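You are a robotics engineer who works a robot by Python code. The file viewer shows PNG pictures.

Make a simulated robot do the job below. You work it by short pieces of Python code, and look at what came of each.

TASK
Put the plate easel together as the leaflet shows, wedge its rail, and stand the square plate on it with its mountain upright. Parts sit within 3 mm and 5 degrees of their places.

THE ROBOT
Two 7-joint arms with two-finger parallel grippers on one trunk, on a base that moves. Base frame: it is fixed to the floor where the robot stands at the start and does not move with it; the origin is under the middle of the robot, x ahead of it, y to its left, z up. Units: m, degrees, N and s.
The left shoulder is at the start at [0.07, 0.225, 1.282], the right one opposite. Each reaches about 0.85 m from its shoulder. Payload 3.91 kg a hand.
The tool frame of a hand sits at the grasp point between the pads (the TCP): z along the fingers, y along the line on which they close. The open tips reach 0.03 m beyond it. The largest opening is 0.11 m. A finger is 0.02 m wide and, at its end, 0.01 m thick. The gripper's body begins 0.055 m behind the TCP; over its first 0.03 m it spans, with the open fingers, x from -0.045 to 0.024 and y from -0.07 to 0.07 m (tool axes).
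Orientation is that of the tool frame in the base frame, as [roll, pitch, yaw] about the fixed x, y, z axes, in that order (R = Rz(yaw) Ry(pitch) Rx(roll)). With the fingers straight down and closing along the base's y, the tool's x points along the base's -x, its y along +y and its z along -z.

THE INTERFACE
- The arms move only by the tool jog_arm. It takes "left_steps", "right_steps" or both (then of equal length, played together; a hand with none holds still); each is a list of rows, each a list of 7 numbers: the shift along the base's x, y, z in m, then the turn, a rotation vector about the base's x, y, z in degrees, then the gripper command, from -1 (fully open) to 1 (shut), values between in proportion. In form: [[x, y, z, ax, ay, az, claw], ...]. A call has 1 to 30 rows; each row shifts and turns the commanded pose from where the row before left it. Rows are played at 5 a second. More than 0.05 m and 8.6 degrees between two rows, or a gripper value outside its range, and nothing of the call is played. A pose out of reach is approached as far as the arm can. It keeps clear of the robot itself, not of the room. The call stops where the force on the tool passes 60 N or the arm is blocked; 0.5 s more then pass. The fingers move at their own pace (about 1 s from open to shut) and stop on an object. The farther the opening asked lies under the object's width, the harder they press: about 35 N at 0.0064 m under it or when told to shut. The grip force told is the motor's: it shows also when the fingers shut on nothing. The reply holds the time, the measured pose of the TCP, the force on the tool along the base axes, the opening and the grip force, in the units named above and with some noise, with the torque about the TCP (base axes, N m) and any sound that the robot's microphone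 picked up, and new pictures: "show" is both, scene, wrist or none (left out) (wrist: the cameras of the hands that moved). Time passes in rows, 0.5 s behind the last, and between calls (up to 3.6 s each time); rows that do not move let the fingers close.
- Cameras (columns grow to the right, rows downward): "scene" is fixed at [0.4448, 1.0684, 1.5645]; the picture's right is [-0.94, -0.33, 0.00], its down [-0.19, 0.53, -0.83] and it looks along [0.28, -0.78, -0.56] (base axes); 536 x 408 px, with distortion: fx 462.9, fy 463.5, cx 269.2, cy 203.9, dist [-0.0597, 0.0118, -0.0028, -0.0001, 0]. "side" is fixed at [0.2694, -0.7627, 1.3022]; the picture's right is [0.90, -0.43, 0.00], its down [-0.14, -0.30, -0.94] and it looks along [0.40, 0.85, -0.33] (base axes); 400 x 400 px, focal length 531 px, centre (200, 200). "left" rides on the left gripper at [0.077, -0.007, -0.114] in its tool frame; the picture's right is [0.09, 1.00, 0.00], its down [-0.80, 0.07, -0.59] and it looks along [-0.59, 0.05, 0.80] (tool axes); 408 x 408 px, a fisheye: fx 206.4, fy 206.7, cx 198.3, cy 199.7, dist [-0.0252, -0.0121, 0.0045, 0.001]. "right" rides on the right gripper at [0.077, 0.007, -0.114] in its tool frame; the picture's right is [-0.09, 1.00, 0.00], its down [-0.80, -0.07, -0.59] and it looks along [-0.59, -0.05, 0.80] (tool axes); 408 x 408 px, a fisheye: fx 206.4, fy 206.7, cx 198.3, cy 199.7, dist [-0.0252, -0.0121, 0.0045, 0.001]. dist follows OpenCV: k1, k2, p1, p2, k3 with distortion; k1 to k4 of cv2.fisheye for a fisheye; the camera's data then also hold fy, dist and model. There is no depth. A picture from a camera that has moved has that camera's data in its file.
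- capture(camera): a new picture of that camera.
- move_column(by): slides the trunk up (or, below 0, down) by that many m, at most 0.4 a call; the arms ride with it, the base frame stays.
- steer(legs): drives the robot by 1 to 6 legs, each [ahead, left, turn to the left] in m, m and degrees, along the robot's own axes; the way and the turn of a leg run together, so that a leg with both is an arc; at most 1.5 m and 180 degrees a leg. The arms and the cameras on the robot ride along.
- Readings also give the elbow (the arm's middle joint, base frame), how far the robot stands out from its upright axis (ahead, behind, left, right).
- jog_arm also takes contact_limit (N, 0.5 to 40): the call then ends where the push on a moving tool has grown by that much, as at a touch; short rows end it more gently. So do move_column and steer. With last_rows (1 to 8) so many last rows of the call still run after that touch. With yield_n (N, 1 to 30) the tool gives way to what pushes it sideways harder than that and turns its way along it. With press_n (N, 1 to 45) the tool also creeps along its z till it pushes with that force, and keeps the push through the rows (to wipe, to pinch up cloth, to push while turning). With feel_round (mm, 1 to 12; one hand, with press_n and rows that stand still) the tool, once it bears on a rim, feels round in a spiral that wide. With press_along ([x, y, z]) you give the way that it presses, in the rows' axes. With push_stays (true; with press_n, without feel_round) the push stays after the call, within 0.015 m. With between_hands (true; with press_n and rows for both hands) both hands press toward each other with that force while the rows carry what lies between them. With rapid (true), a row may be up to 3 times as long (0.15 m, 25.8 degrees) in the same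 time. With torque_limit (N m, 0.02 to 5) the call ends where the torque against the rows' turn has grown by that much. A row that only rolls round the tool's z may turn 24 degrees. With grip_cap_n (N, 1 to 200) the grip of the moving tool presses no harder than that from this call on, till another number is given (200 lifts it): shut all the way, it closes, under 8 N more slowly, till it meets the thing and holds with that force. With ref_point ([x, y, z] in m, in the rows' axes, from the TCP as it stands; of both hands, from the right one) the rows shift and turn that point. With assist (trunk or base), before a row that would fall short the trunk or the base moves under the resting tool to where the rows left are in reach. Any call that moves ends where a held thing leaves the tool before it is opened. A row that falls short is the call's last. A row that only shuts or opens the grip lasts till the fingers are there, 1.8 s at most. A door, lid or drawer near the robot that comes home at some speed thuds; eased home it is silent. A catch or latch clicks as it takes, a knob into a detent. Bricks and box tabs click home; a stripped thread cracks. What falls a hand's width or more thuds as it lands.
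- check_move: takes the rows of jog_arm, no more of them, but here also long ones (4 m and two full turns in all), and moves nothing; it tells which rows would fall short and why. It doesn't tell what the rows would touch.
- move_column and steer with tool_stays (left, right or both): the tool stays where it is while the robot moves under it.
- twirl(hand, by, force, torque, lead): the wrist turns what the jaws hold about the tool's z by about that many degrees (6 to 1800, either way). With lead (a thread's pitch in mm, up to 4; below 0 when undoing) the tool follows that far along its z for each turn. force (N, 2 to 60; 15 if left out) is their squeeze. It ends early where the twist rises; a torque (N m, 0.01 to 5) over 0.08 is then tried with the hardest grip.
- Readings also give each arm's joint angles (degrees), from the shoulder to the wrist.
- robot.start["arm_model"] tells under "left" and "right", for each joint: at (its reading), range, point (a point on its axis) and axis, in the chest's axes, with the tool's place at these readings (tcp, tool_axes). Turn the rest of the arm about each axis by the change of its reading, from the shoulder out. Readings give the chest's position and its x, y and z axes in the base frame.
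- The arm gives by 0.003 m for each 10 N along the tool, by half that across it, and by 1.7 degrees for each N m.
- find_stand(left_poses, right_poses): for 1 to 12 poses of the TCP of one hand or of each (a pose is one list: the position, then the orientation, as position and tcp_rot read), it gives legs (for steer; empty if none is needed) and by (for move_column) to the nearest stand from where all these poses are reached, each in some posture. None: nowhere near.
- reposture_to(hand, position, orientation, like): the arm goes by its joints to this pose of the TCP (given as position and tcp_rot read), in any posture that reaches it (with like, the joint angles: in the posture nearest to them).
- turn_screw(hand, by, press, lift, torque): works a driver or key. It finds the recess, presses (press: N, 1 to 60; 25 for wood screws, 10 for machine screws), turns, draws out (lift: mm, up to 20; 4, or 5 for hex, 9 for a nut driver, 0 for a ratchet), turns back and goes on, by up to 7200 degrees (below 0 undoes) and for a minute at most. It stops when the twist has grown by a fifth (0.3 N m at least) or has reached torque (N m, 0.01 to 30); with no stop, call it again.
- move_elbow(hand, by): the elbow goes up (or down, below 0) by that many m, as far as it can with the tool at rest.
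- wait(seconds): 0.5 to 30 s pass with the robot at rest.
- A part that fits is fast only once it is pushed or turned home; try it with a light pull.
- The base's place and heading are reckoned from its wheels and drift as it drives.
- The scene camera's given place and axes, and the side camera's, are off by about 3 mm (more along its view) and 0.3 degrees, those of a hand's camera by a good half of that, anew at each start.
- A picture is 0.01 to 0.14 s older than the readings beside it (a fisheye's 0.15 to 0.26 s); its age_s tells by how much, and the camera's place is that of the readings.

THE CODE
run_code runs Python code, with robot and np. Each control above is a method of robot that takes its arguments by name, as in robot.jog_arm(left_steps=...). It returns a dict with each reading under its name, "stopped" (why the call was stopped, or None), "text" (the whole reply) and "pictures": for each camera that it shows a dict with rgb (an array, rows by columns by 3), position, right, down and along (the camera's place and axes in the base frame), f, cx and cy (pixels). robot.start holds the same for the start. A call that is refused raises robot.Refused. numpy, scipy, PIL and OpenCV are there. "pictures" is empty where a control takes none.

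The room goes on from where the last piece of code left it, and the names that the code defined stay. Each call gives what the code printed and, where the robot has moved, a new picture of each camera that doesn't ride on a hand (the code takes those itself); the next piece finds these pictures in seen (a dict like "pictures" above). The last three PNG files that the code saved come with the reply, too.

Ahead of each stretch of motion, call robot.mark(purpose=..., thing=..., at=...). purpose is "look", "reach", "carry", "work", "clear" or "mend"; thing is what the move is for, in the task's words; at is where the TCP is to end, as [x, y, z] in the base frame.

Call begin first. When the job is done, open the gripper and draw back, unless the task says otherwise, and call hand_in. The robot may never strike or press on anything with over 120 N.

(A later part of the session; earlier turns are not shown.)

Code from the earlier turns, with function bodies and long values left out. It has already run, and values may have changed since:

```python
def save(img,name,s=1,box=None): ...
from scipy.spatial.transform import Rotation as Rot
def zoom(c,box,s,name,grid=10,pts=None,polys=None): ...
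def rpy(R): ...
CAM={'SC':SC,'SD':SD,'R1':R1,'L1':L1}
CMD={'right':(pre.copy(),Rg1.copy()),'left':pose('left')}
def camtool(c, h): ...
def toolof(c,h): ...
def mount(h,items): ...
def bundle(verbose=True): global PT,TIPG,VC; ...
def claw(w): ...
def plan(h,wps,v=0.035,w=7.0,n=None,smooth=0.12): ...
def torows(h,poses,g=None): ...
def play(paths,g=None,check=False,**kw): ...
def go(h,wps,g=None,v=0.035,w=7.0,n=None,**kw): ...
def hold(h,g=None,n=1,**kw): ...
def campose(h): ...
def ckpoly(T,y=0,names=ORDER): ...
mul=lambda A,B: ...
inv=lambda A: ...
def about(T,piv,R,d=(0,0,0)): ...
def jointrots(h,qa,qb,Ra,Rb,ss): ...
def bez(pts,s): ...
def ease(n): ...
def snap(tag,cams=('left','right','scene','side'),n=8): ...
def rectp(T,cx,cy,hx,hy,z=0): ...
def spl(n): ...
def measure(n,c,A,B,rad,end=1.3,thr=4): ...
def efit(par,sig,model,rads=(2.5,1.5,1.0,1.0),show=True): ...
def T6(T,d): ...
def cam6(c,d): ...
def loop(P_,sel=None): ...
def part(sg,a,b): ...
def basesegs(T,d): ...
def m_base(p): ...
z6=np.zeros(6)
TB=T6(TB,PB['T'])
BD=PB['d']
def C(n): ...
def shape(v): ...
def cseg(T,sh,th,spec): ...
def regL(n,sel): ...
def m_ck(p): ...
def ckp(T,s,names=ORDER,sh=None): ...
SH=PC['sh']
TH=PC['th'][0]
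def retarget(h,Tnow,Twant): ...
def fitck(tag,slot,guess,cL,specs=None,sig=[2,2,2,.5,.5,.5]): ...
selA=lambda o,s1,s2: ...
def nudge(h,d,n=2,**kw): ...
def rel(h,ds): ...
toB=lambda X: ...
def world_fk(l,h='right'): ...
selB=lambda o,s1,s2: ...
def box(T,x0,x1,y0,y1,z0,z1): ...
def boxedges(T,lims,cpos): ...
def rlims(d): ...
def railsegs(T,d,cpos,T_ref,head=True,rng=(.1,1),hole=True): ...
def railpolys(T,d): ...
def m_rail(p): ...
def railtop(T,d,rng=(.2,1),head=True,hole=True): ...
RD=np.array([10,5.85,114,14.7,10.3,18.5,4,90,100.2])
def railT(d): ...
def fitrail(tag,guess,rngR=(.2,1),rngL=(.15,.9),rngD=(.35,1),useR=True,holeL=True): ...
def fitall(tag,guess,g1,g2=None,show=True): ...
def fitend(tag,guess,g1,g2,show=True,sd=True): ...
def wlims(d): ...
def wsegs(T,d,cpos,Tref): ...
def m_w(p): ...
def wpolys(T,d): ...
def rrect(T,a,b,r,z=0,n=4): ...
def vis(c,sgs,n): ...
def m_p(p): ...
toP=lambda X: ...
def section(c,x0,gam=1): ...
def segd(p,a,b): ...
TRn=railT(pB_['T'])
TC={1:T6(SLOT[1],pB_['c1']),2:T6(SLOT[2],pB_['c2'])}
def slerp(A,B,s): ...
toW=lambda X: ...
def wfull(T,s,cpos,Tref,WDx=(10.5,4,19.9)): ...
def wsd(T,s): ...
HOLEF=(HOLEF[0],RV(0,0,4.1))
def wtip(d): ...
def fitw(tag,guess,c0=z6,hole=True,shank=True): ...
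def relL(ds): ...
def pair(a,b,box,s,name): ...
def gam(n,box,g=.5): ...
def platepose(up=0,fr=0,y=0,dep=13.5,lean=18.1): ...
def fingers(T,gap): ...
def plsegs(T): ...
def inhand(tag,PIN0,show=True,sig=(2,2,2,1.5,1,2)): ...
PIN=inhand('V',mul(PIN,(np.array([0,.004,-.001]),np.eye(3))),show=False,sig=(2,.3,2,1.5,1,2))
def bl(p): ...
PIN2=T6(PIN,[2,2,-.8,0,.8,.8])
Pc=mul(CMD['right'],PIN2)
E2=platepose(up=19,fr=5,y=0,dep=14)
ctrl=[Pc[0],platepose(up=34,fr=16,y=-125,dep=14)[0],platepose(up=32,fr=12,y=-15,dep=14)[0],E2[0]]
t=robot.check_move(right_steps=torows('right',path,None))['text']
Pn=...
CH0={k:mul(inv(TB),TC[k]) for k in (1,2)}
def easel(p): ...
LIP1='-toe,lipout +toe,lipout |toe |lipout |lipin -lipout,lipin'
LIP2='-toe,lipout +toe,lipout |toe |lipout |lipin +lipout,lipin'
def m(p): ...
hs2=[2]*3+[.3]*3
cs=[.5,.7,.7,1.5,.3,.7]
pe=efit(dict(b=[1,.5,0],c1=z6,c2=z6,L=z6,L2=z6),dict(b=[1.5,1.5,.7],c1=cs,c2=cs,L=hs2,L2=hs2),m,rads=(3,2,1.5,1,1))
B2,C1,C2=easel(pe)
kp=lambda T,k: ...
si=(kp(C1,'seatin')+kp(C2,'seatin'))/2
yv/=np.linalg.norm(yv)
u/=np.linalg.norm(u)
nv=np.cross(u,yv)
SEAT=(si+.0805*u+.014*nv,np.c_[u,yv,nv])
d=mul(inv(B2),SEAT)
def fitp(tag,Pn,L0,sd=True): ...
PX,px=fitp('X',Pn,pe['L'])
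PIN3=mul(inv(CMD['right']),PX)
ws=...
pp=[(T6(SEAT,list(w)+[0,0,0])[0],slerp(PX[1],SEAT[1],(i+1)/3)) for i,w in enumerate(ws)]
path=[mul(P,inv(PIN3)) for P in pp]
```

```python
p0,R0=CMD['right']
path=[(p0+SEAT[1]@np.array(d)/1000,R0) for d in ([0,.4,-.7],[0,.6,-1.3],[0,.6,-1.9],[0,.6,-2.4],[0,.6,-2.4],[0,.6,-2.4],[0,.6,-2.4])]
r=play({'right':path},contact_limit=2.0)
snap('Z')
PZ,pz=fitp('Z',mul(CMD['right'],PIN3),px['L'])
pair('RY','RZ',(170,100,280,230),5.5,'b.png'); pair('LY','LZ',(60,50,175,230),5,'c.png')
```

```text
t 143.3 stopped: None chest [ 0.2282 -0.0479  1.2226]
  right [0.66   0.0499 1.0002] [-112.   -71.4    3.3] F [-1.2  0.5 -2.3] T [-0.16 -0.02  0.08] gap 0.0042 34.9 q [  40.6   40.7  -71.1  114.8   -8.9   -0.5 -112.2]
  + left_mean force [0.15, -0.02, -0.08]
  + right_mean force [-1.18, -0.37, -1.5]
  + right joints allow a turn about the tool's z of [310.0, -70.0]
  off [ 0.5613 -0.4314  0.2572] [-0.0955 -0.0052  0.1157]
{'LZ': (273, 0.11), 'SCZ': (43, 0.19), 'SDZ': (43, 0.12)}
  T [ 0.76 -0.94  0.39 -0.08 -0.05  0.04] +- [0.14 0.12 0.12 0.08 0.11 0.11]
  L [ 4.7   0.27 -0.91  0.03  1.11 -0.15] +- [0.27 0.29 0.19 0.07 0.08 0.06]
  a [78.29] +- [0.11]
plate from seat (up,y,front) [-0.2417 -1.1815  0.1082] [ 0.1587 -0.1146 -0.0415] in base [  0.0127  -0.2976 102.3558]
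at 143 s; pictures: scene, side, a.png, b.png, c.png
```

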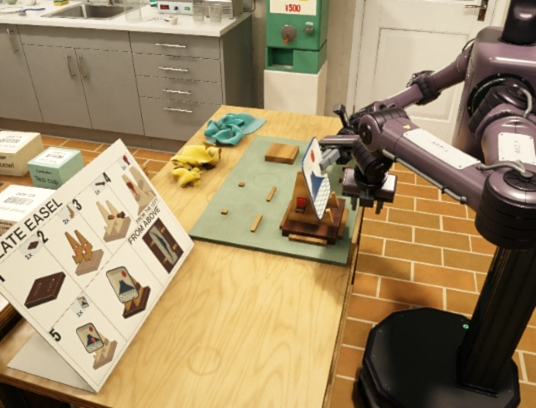

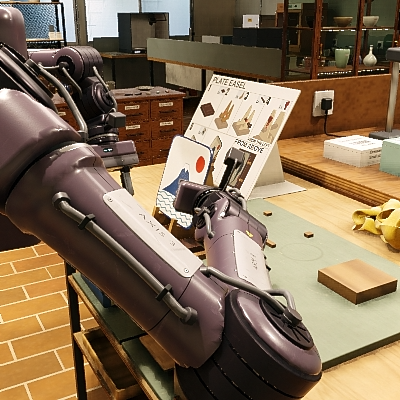

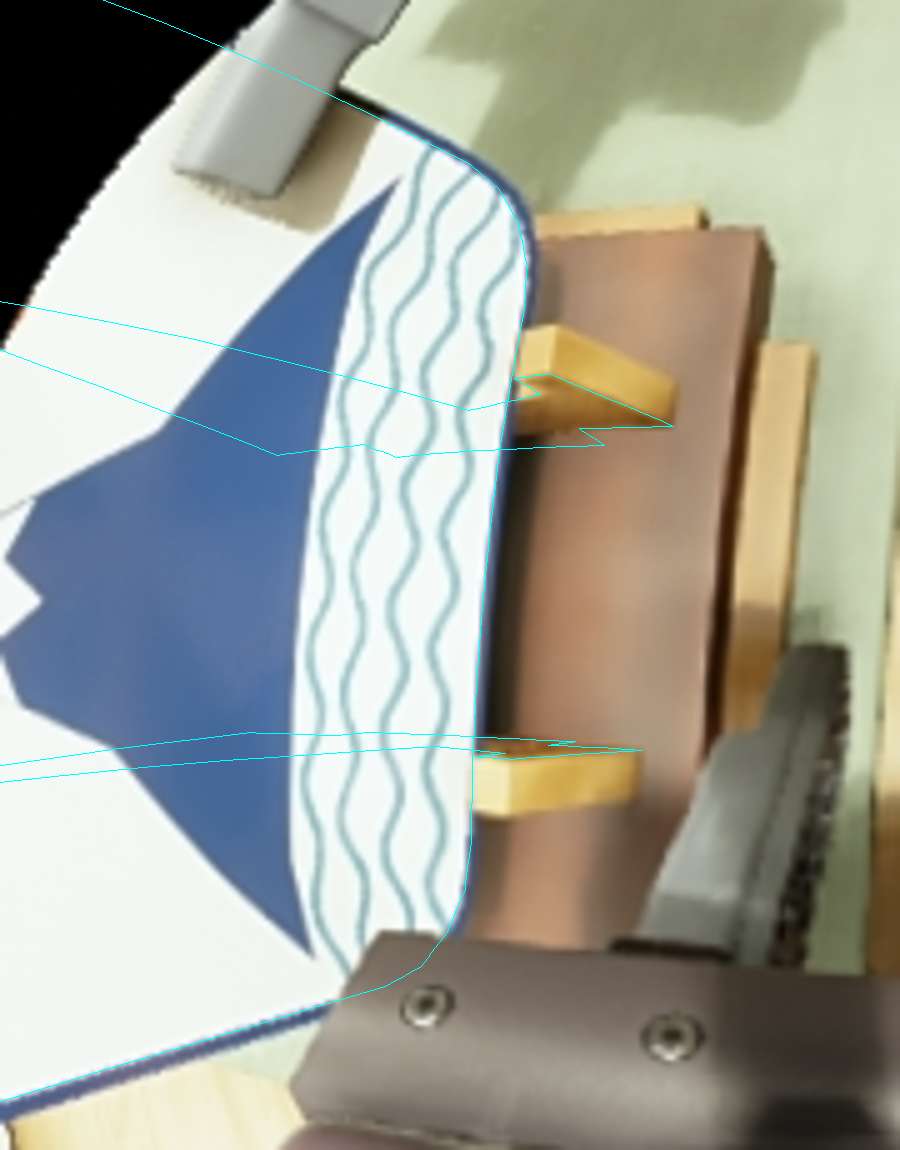

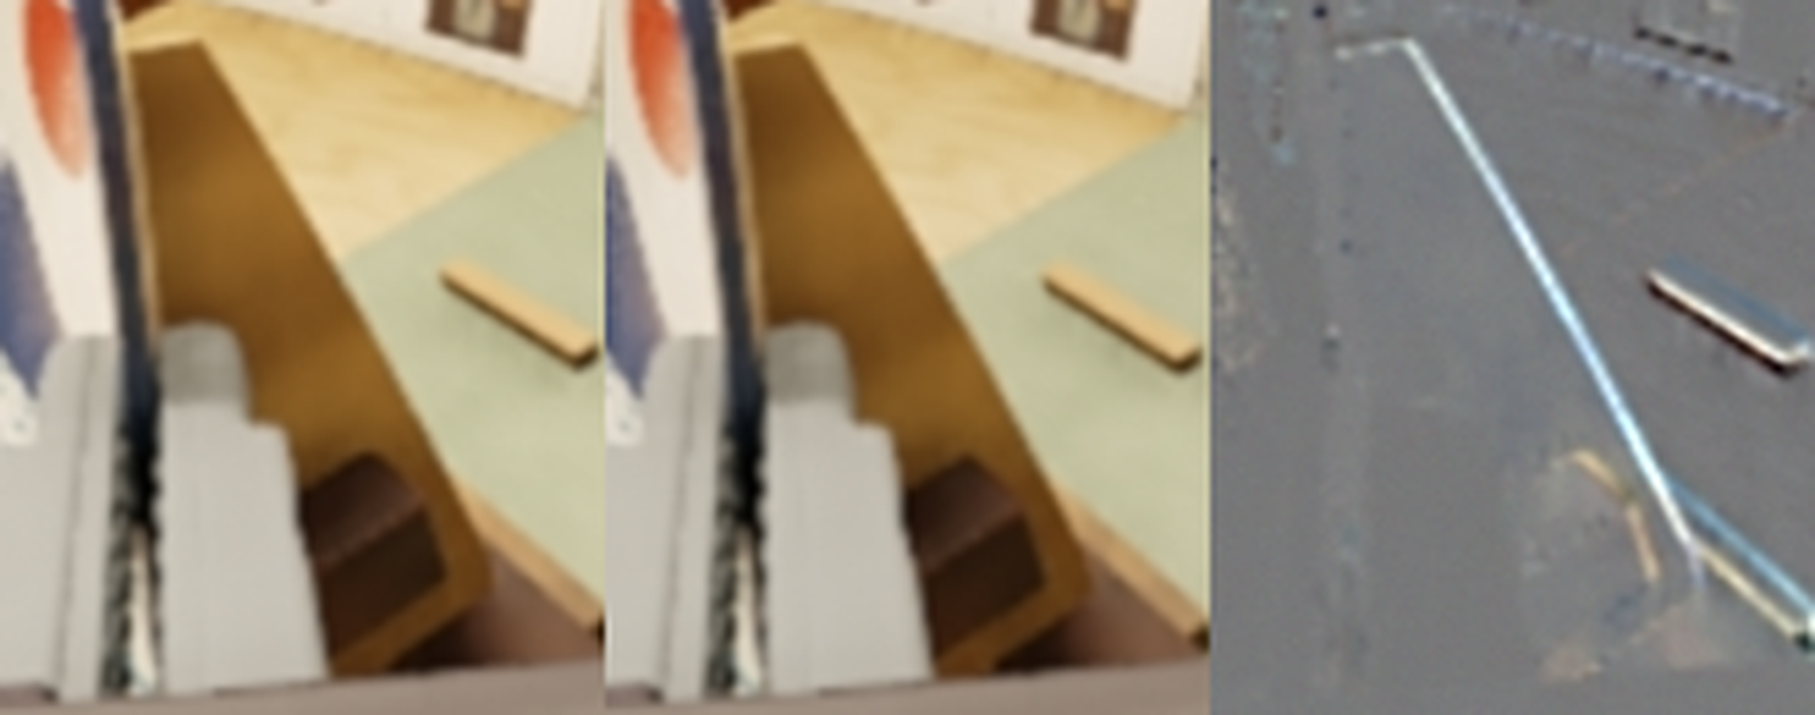

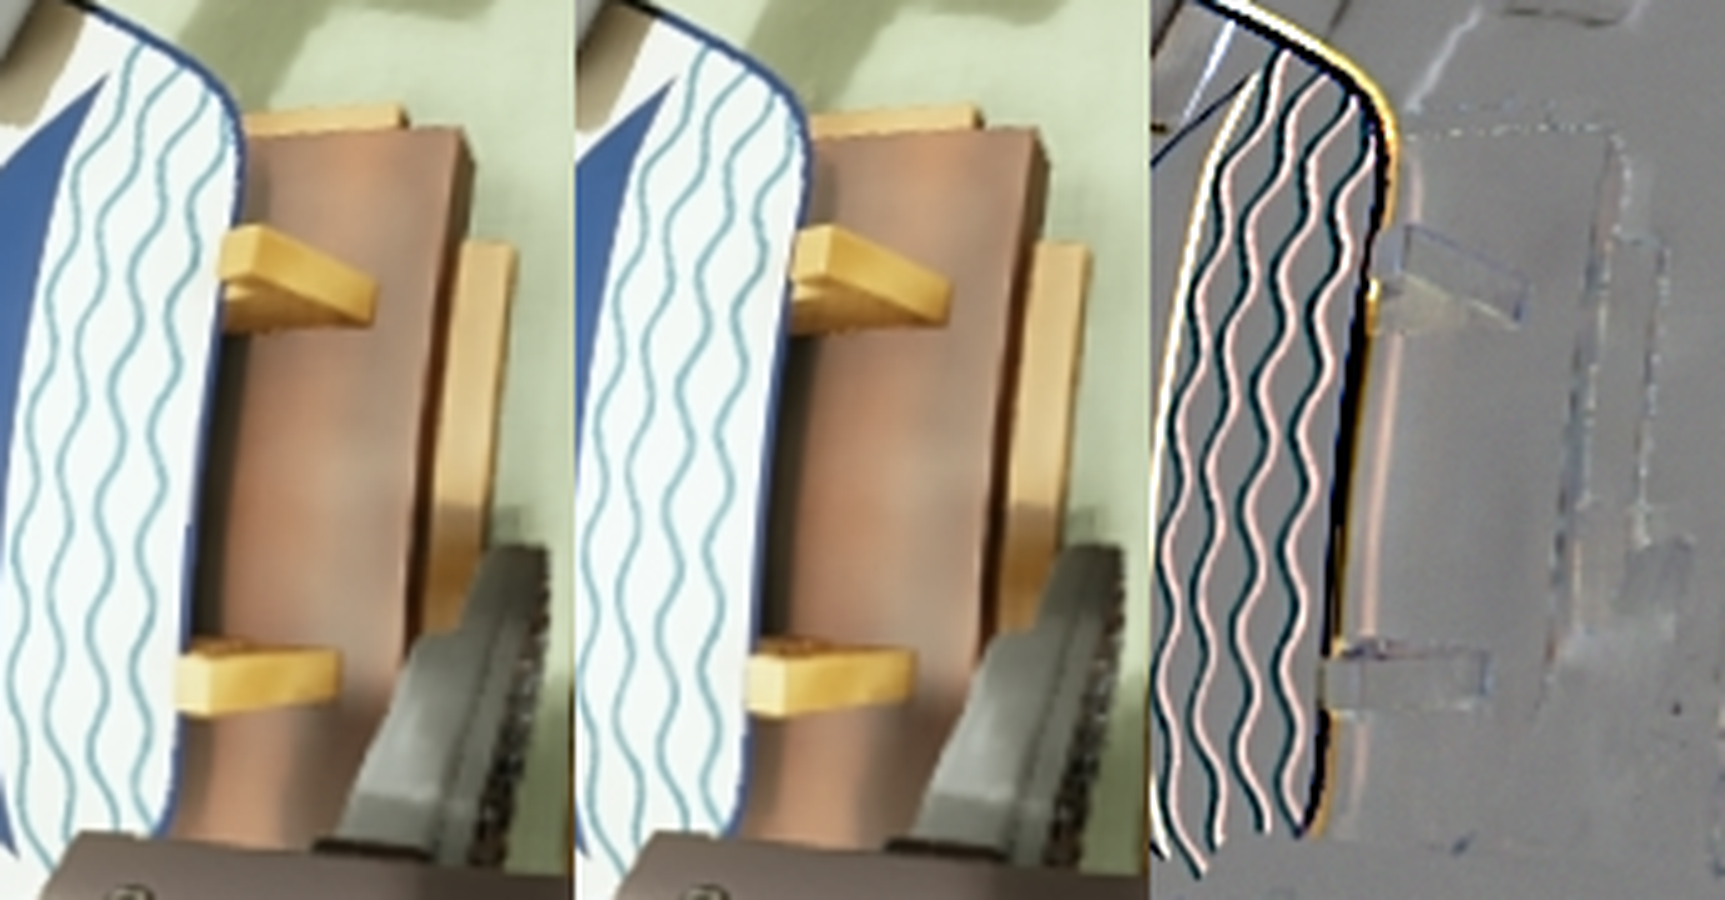

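```python
T0=CMD['right']
path=[T0]+[(T6(T0,[0,0,-d,0,0,0])[0]+np.array([.03,0,.045])*max(0,(d-40)/110)**2,T0[1]) for d in (5,15,30,50,76,105,133,150)]
t=robot.check_move(right_steps=torows('right',path,[claw(.018)]*5+[claw(w) for w in (.025,.035,.044,.044)]))['text']; print(t,path[-1][0])
if t.startswith('every'):
    robot.mark(purpose='clear',thing='square plate',at=path[-1][0].round(4).tolist())
    r=play({'right':path},{'right':[claw(.018)]*5+[claw(w) for w in (.025,.035,.044,.044)]})
    snap('7')
    P7,p7=fitp('7',PZ,px['L'])
    save(CAM['R7']['rgb'],'b.png',5,box=(110,70,290,235))
```

```text
every row is in reach [ 0.644  -0.0915  1.0626]
t 146.2 stopped: None chest [ 0.2289 -0.0501  1.2216]
  right [ 0.6437 -0.0921  1.0648] [-112.7  -71.4    3.6] F [-0.3 -0.3  0.4] T [-0.03 -0.01 -0.04] gap 0.0441 0.1 q [ 39.2  71.6 -60.9 130.   -8.4  14.7 -99.6]
  + right joints allow a turn about the tool's z of [280.0, -70.0]
  off [-0.292  -0.5805  2.1671] [-0.3184 -0.0181 -0.2478]
{'L7': (271, 0.17), 'SC7': (43, 0.1), 'SD7': (43, 0.13)}
  T [-0.25  0.14  0.09  0.07 -0.27  0.04] +- [0.14 0.12 0.12 0.07 0.1  0.11]
  L [ 4.44  0.15 -0.56  0.07  1.08 -0.1 ] +- [0.27 0.3  0.2  0.07 0.08 0.06]
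  a [78.24] +- [0.11]
plate from seat (up,y,front) [-0.487  -1.0428  0.1988] [ 0.2272 -0.3862 -0.0047] in base [ -0.1488  -0.159  102.1502]
at 146 s; pictures: scene, side, a.png, c.png, b.png
```

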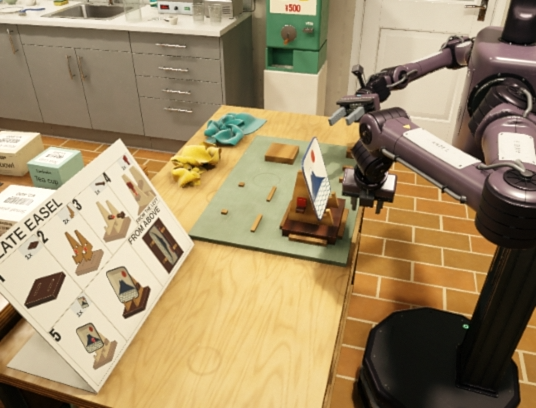

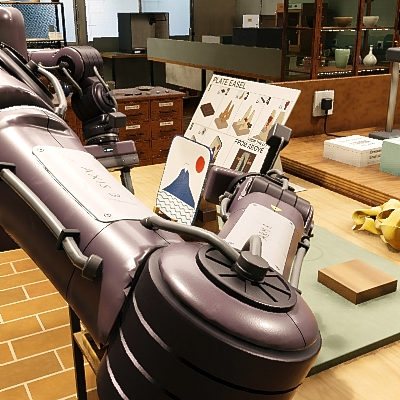

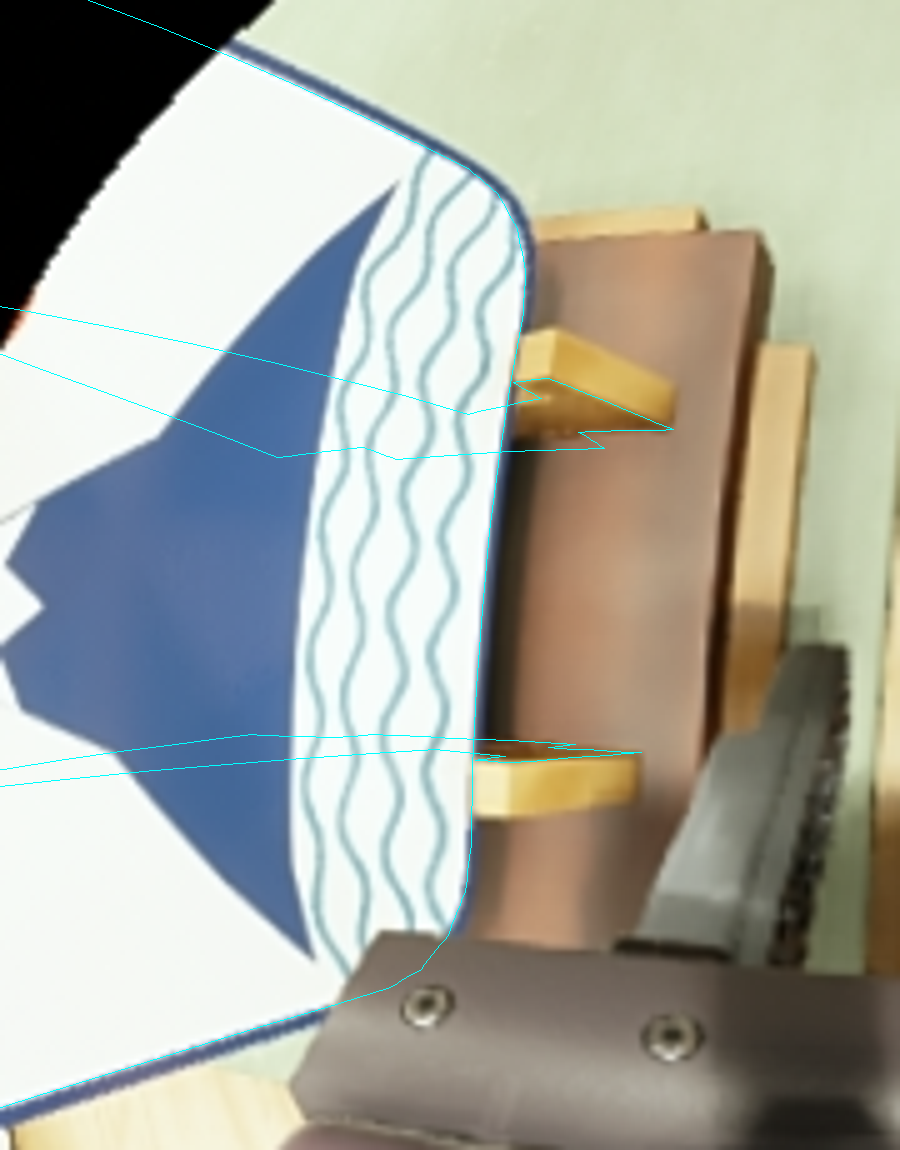

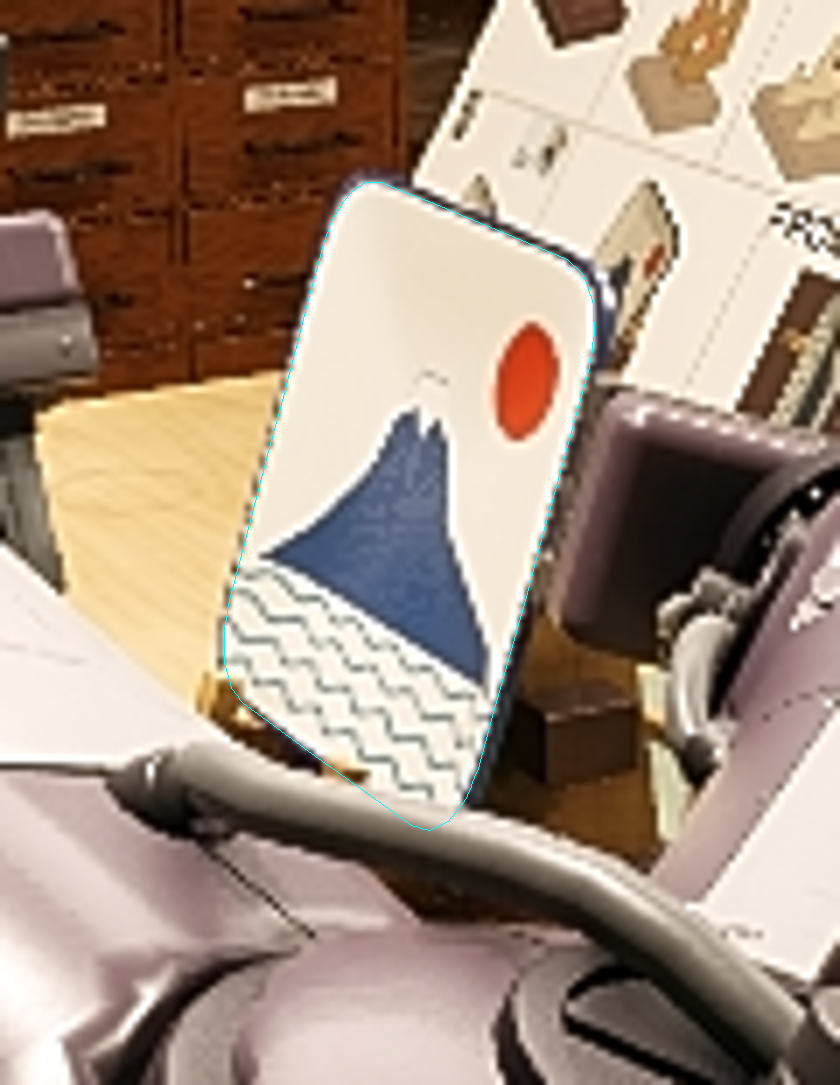

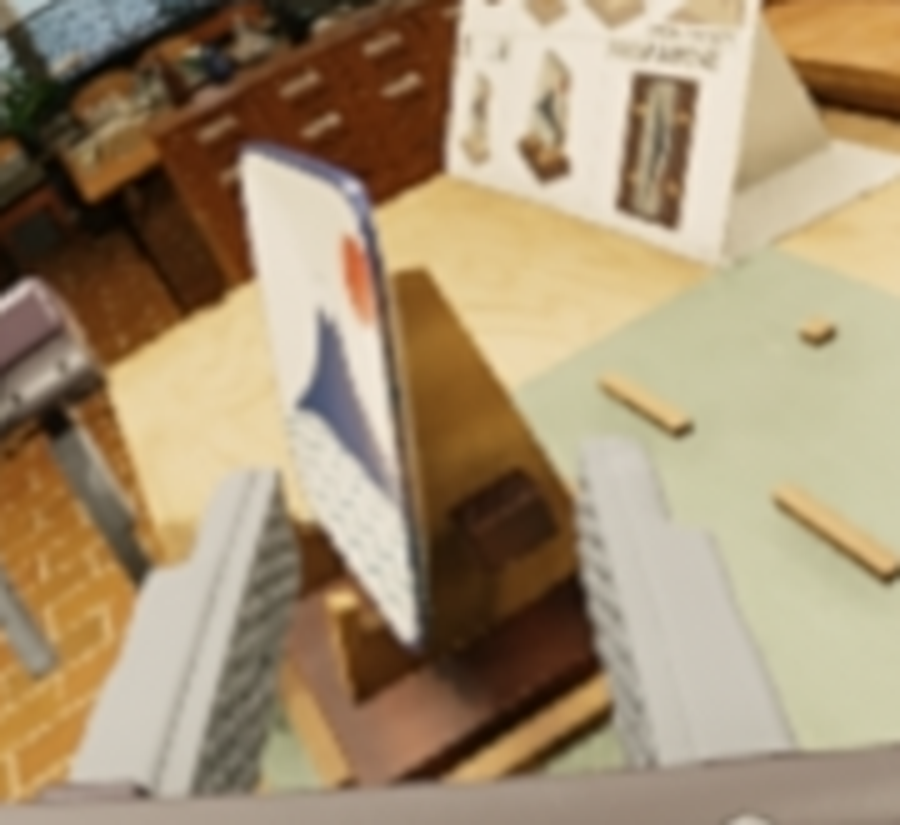

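```python
cV=cam6(C('LV'),pe['L']); cQ=cam6(C('LQ'),pe['L2'])
W0=T6(HOLEF,[1,0,20,0,0,0])
def m(p):
    T=T6(TRn,p['r']); W=T6(W0,p['w']); t_,b_=wpolys(W,[10.5,4,20]); ts=loop(t_); out={}
    for n,c in (('LV',cV),('LQ',cQ)):
        rp=railpolys(T,RD); hs=loop(rp[2])
        out[n]=(c,railsegs(T,RD,c['position'],TRn,False,(.15,.65),False)+railsegs(T,RD,c['position'],TRn,False,(.93,1),False)+[hs[0]]*2+[ts[2],(t_[3],b_[3]),part(ts[3],0,.7),part(loop(b_)[3],0,.7)])
    out['SC7']=(C('SC7'),[ts[0],(t_[2],b_[2]),(t_[0],b_[0]),loop(b_)[2]])
    return out
pr=efit(dict(r=z6,w=z6),dict(r=[1,2,1,.5,.5,.5],w=[1.5,1.5,3,3,2,3]),m,rads=(2.5,1.5,1,1))
T=T6(TRn,pr['r']); W=T6(W0,pr['w'])
for nm,X in (('rail',T),('wedge top',W)): d=mul(inv(B2),X); print(nm,d[0]*1000,rpy(d[1]))
pl=railpolys(T,RD)+wpolys(W,[10.5,4,20])
zoom(cV,(10,65,110,230),7,'a.png',grid=0,polys=pl)
pair('SCV','SC7',(275,165,355,250),7,'b.png')
save(CAM['LV']['rgb'],'c.png',16,box=(15,175,75,225))
```

```text
{'LV': (113, 0.12), 'LQ': (100, 0.19), 'SC7': (18, 0.2)}
  r [-0.   -0.7   0.4  -0.05 -0.14 -0.68] +- [0.17 0.09 0.2  0.24 0.27 0.18]
  w [ 0.31  0.07  0.13  0.26 -2.64 -1.32] +- [0.19 0.08 0.21 0.66 0.64 0.61]
rail [ 25.2763 -45.3363  45.4852] [-0.2773 -0.1604 -0.4493]
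wedge top [26.1538 50.6293 70.6869] [ 0.0755 -2.7794 -1.108 ]
at 146 s; pictures: a.png, b.png, c.png
```

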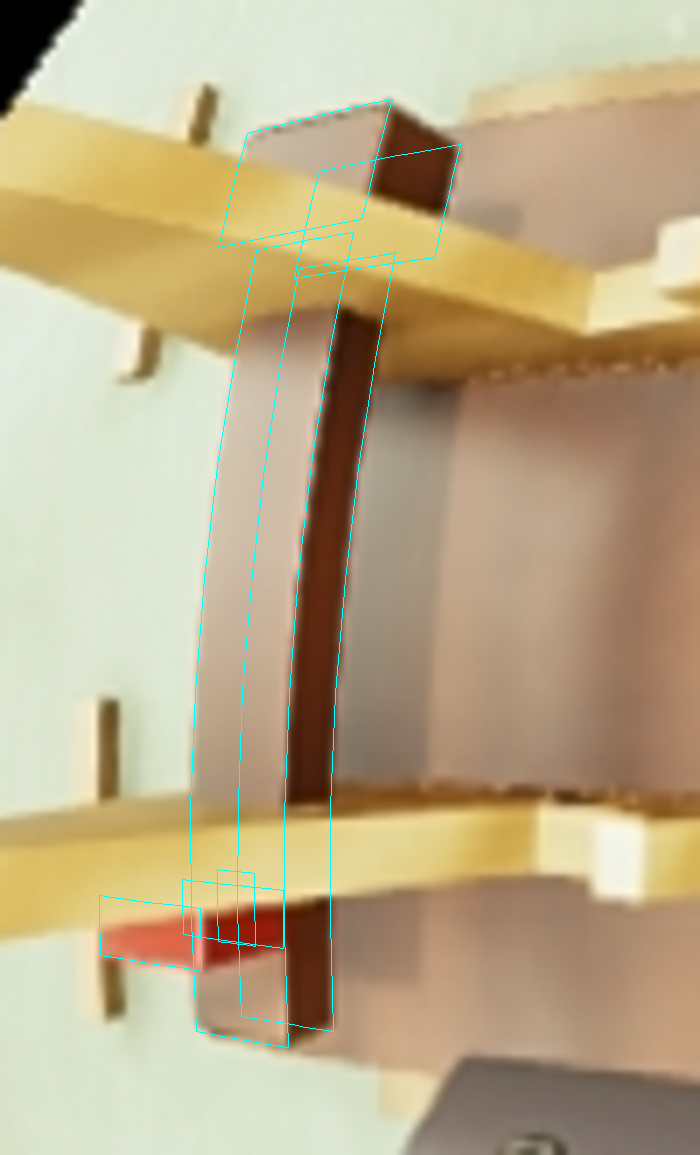

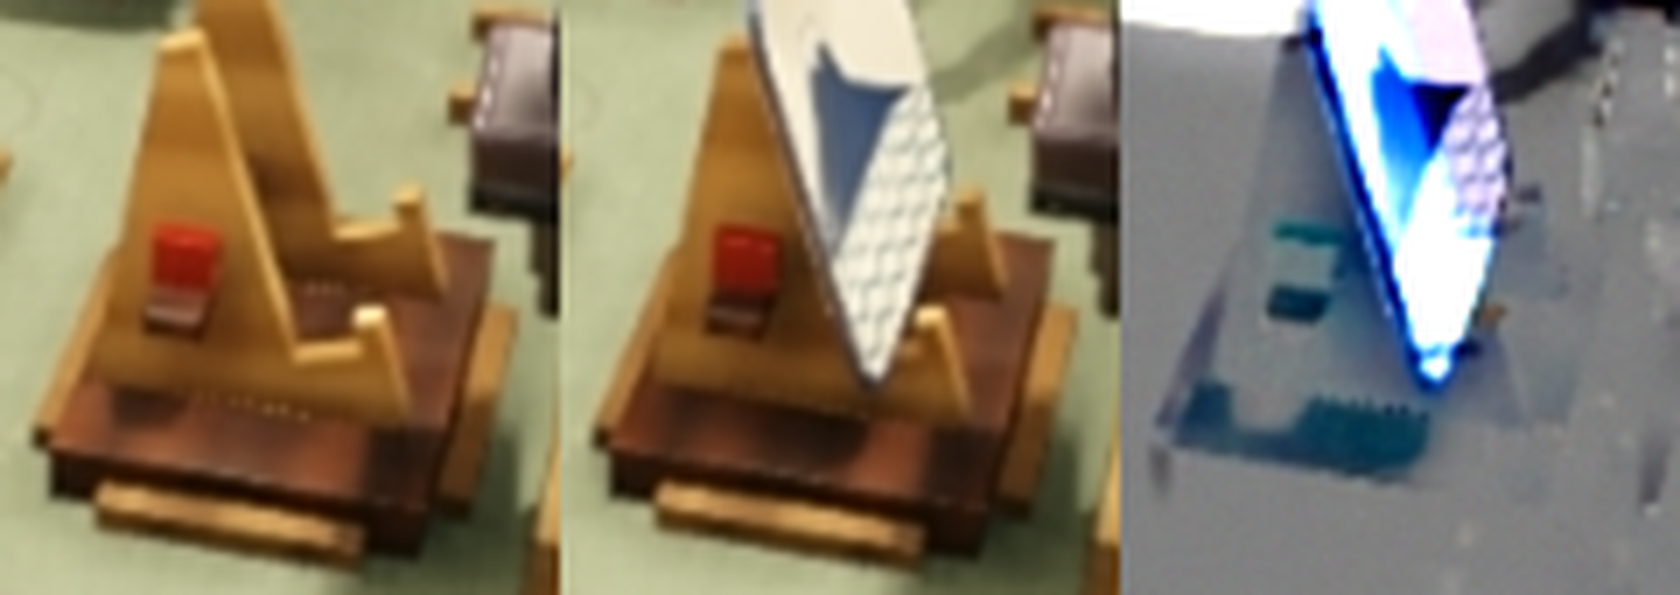

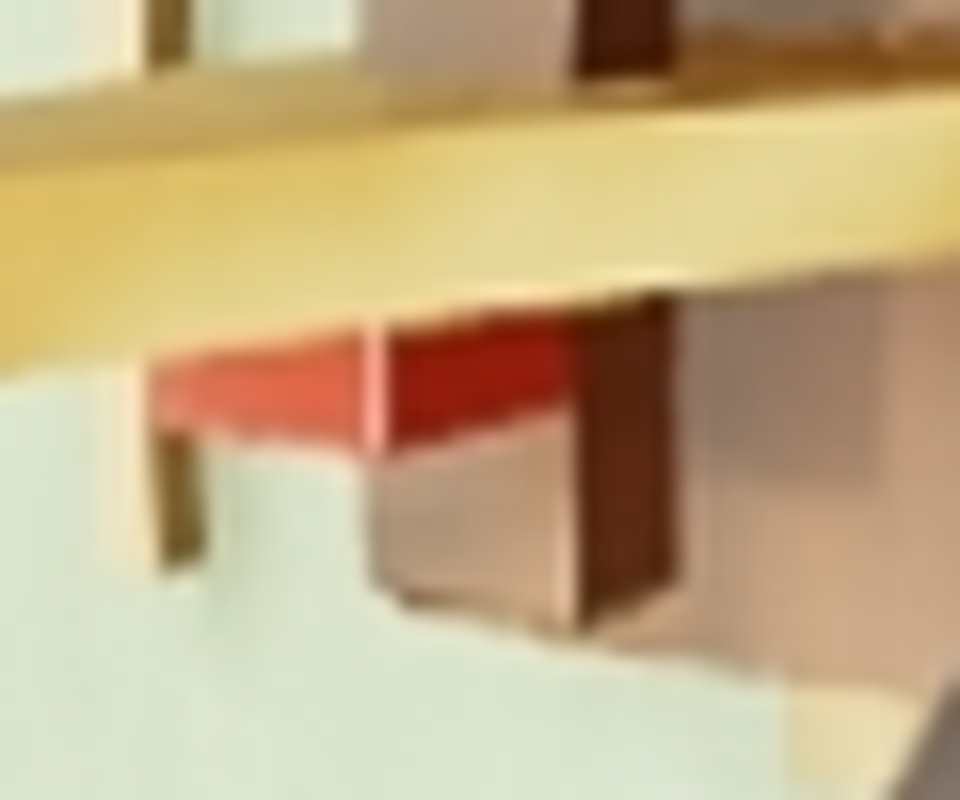

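```python
p0,R0=CMD['left']; pe_=np.array([0.485,0.31,0.99])
path=[(bez([p0,[0.525,0.24,0.975],pe_],s),R0) for s in ease(6)]
t=robot.check_move(left_steps=torows('left',path,None))['text']; print(t)
if t.startswith('every'):
    robot.mark(purpose='clear',thing='plate easel',at=pe_.tolist())
    r=play({'left':path})
    snap('8')
    pair('SC7','SC8',(275,130,355,250),7,'a.png'); save(CAM['L8']['rgb'],'b.png',2)
    pair('SC','SC8',(0,90,400,408),1.6,'c.png')
```

```text
every row is in reach
t 148.0 stopped: None chest [ 0.2284 -0.0498  1.2216]
  left [0.4853 0.3113 0.9901] [-179.8  -28.1  -86.2] F [-0.4  0.2 -0.1] T [ 0.02 -0.02  0.  ] gap 0.0439 0.0 q [  86.1  116.9  -85.2  130.9  -79.7   28.6 -158.9]
  + left joints allow a turn about the tool's z of [10.0, -330.0]
  off [0.3 1.3 0.1] [-0.0871 -0.1832 -0.506 ]
at 148 s; pictures: scene, side, a.png, b.png, c.png
```

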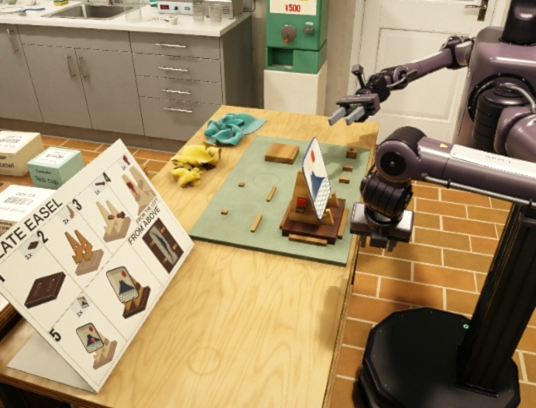

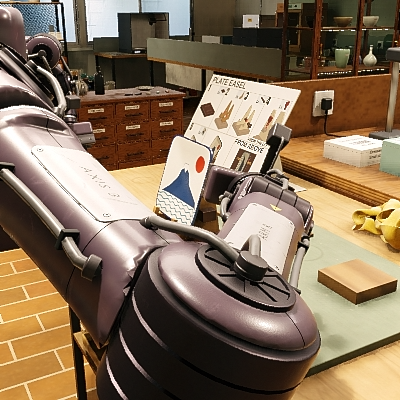

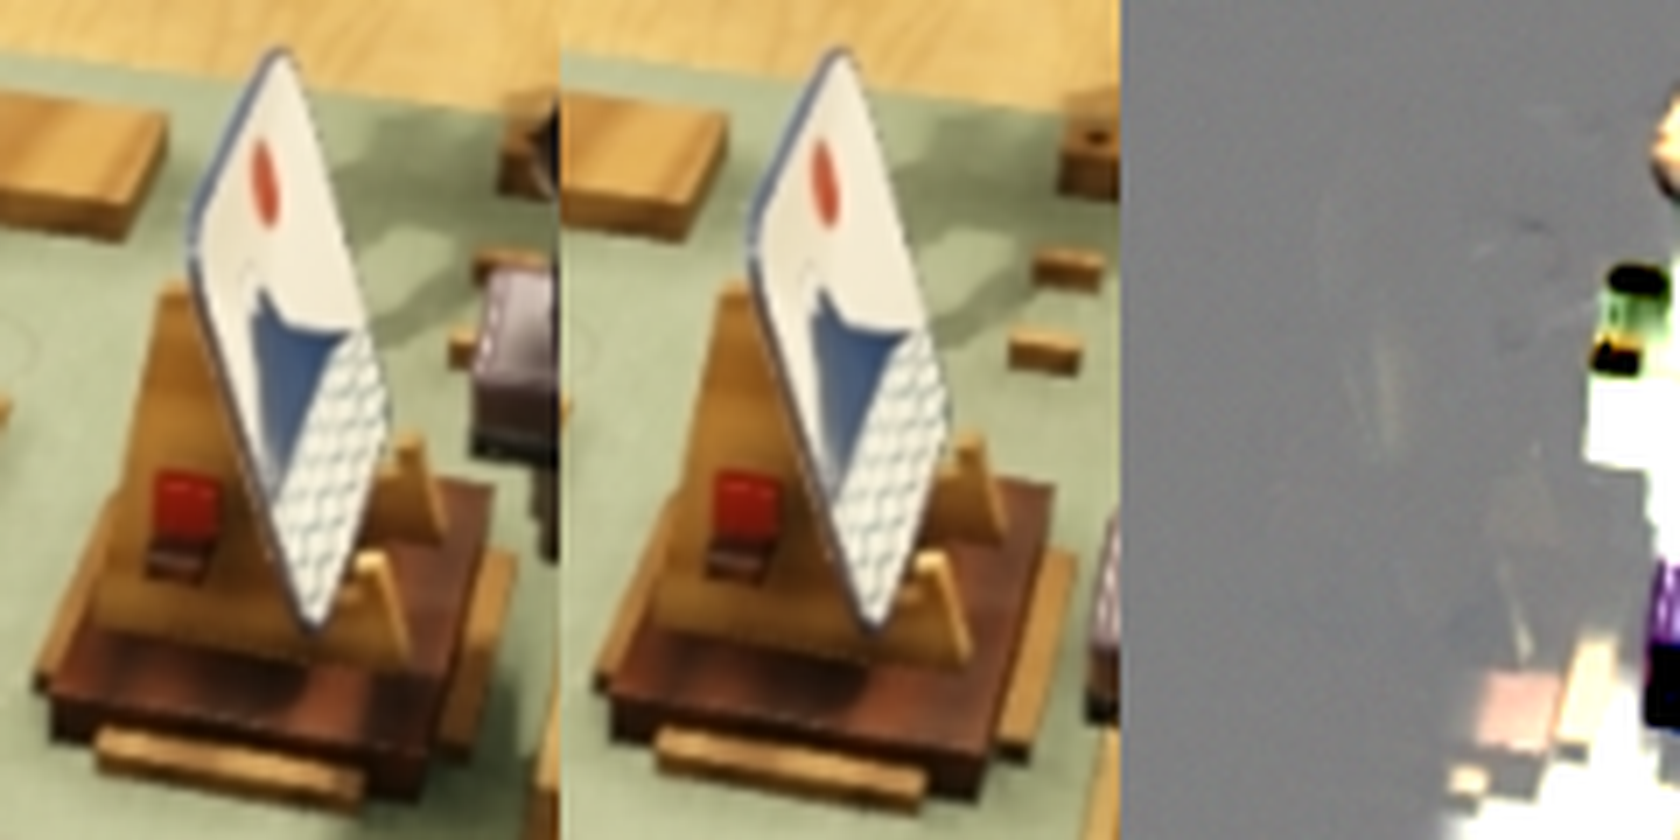

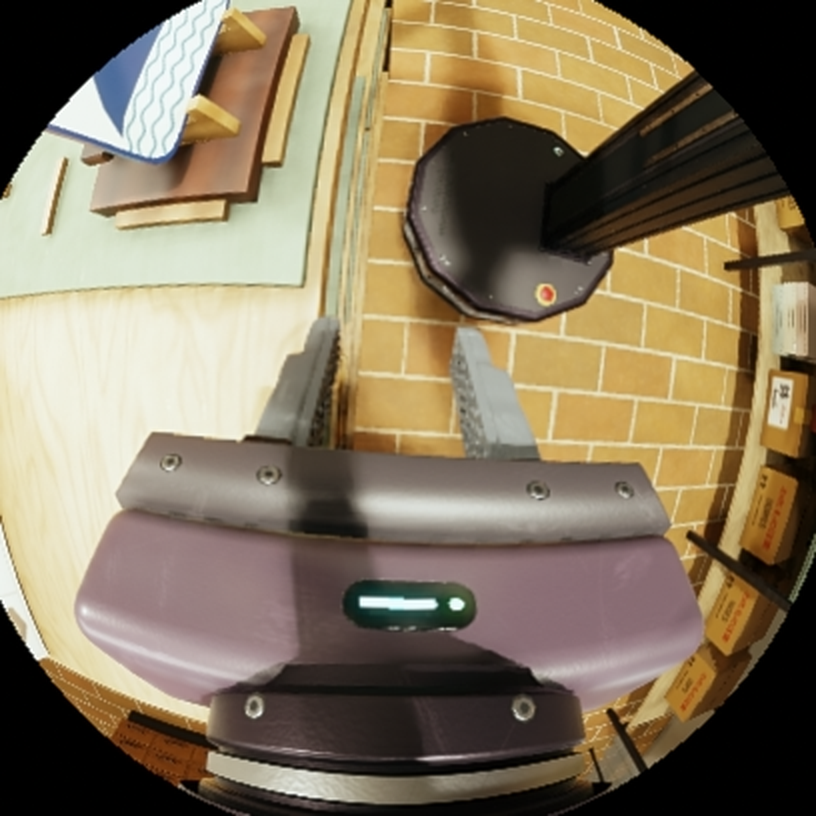

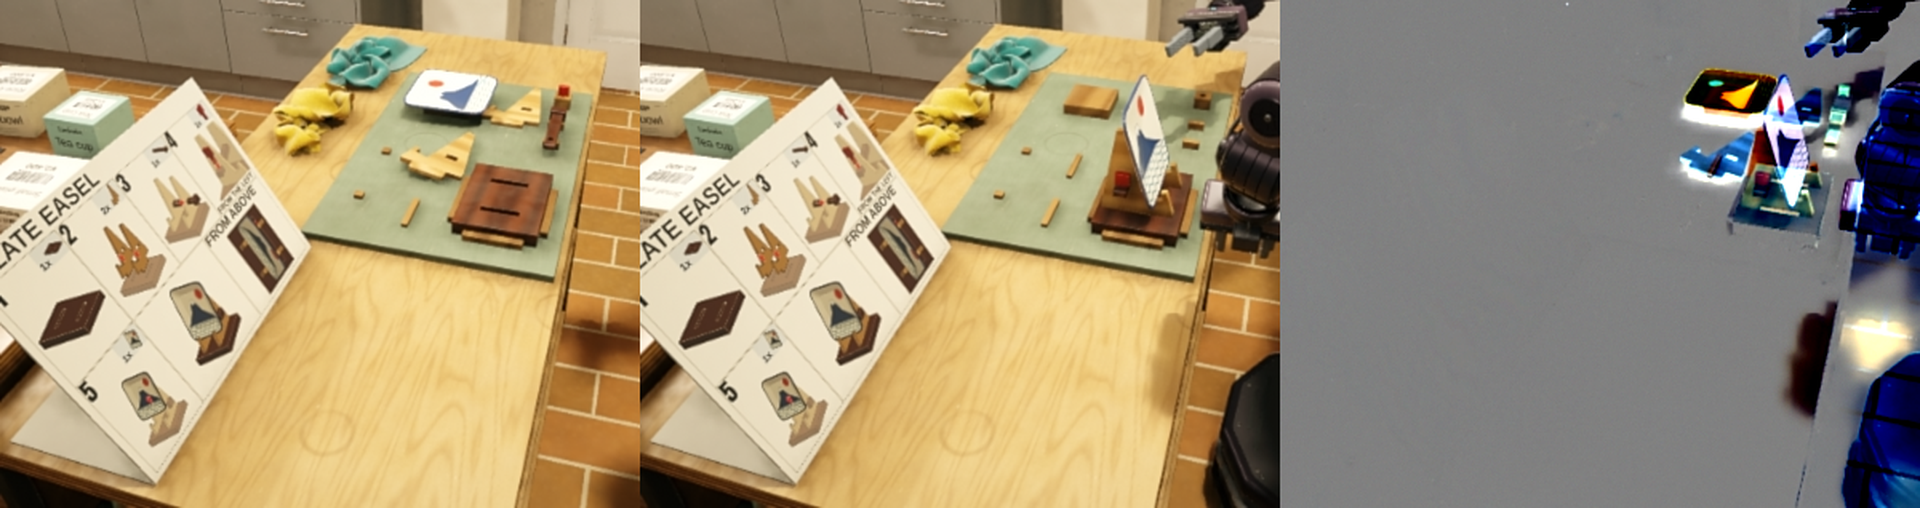

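Request:
hand_in()

```text
Handed in.
```

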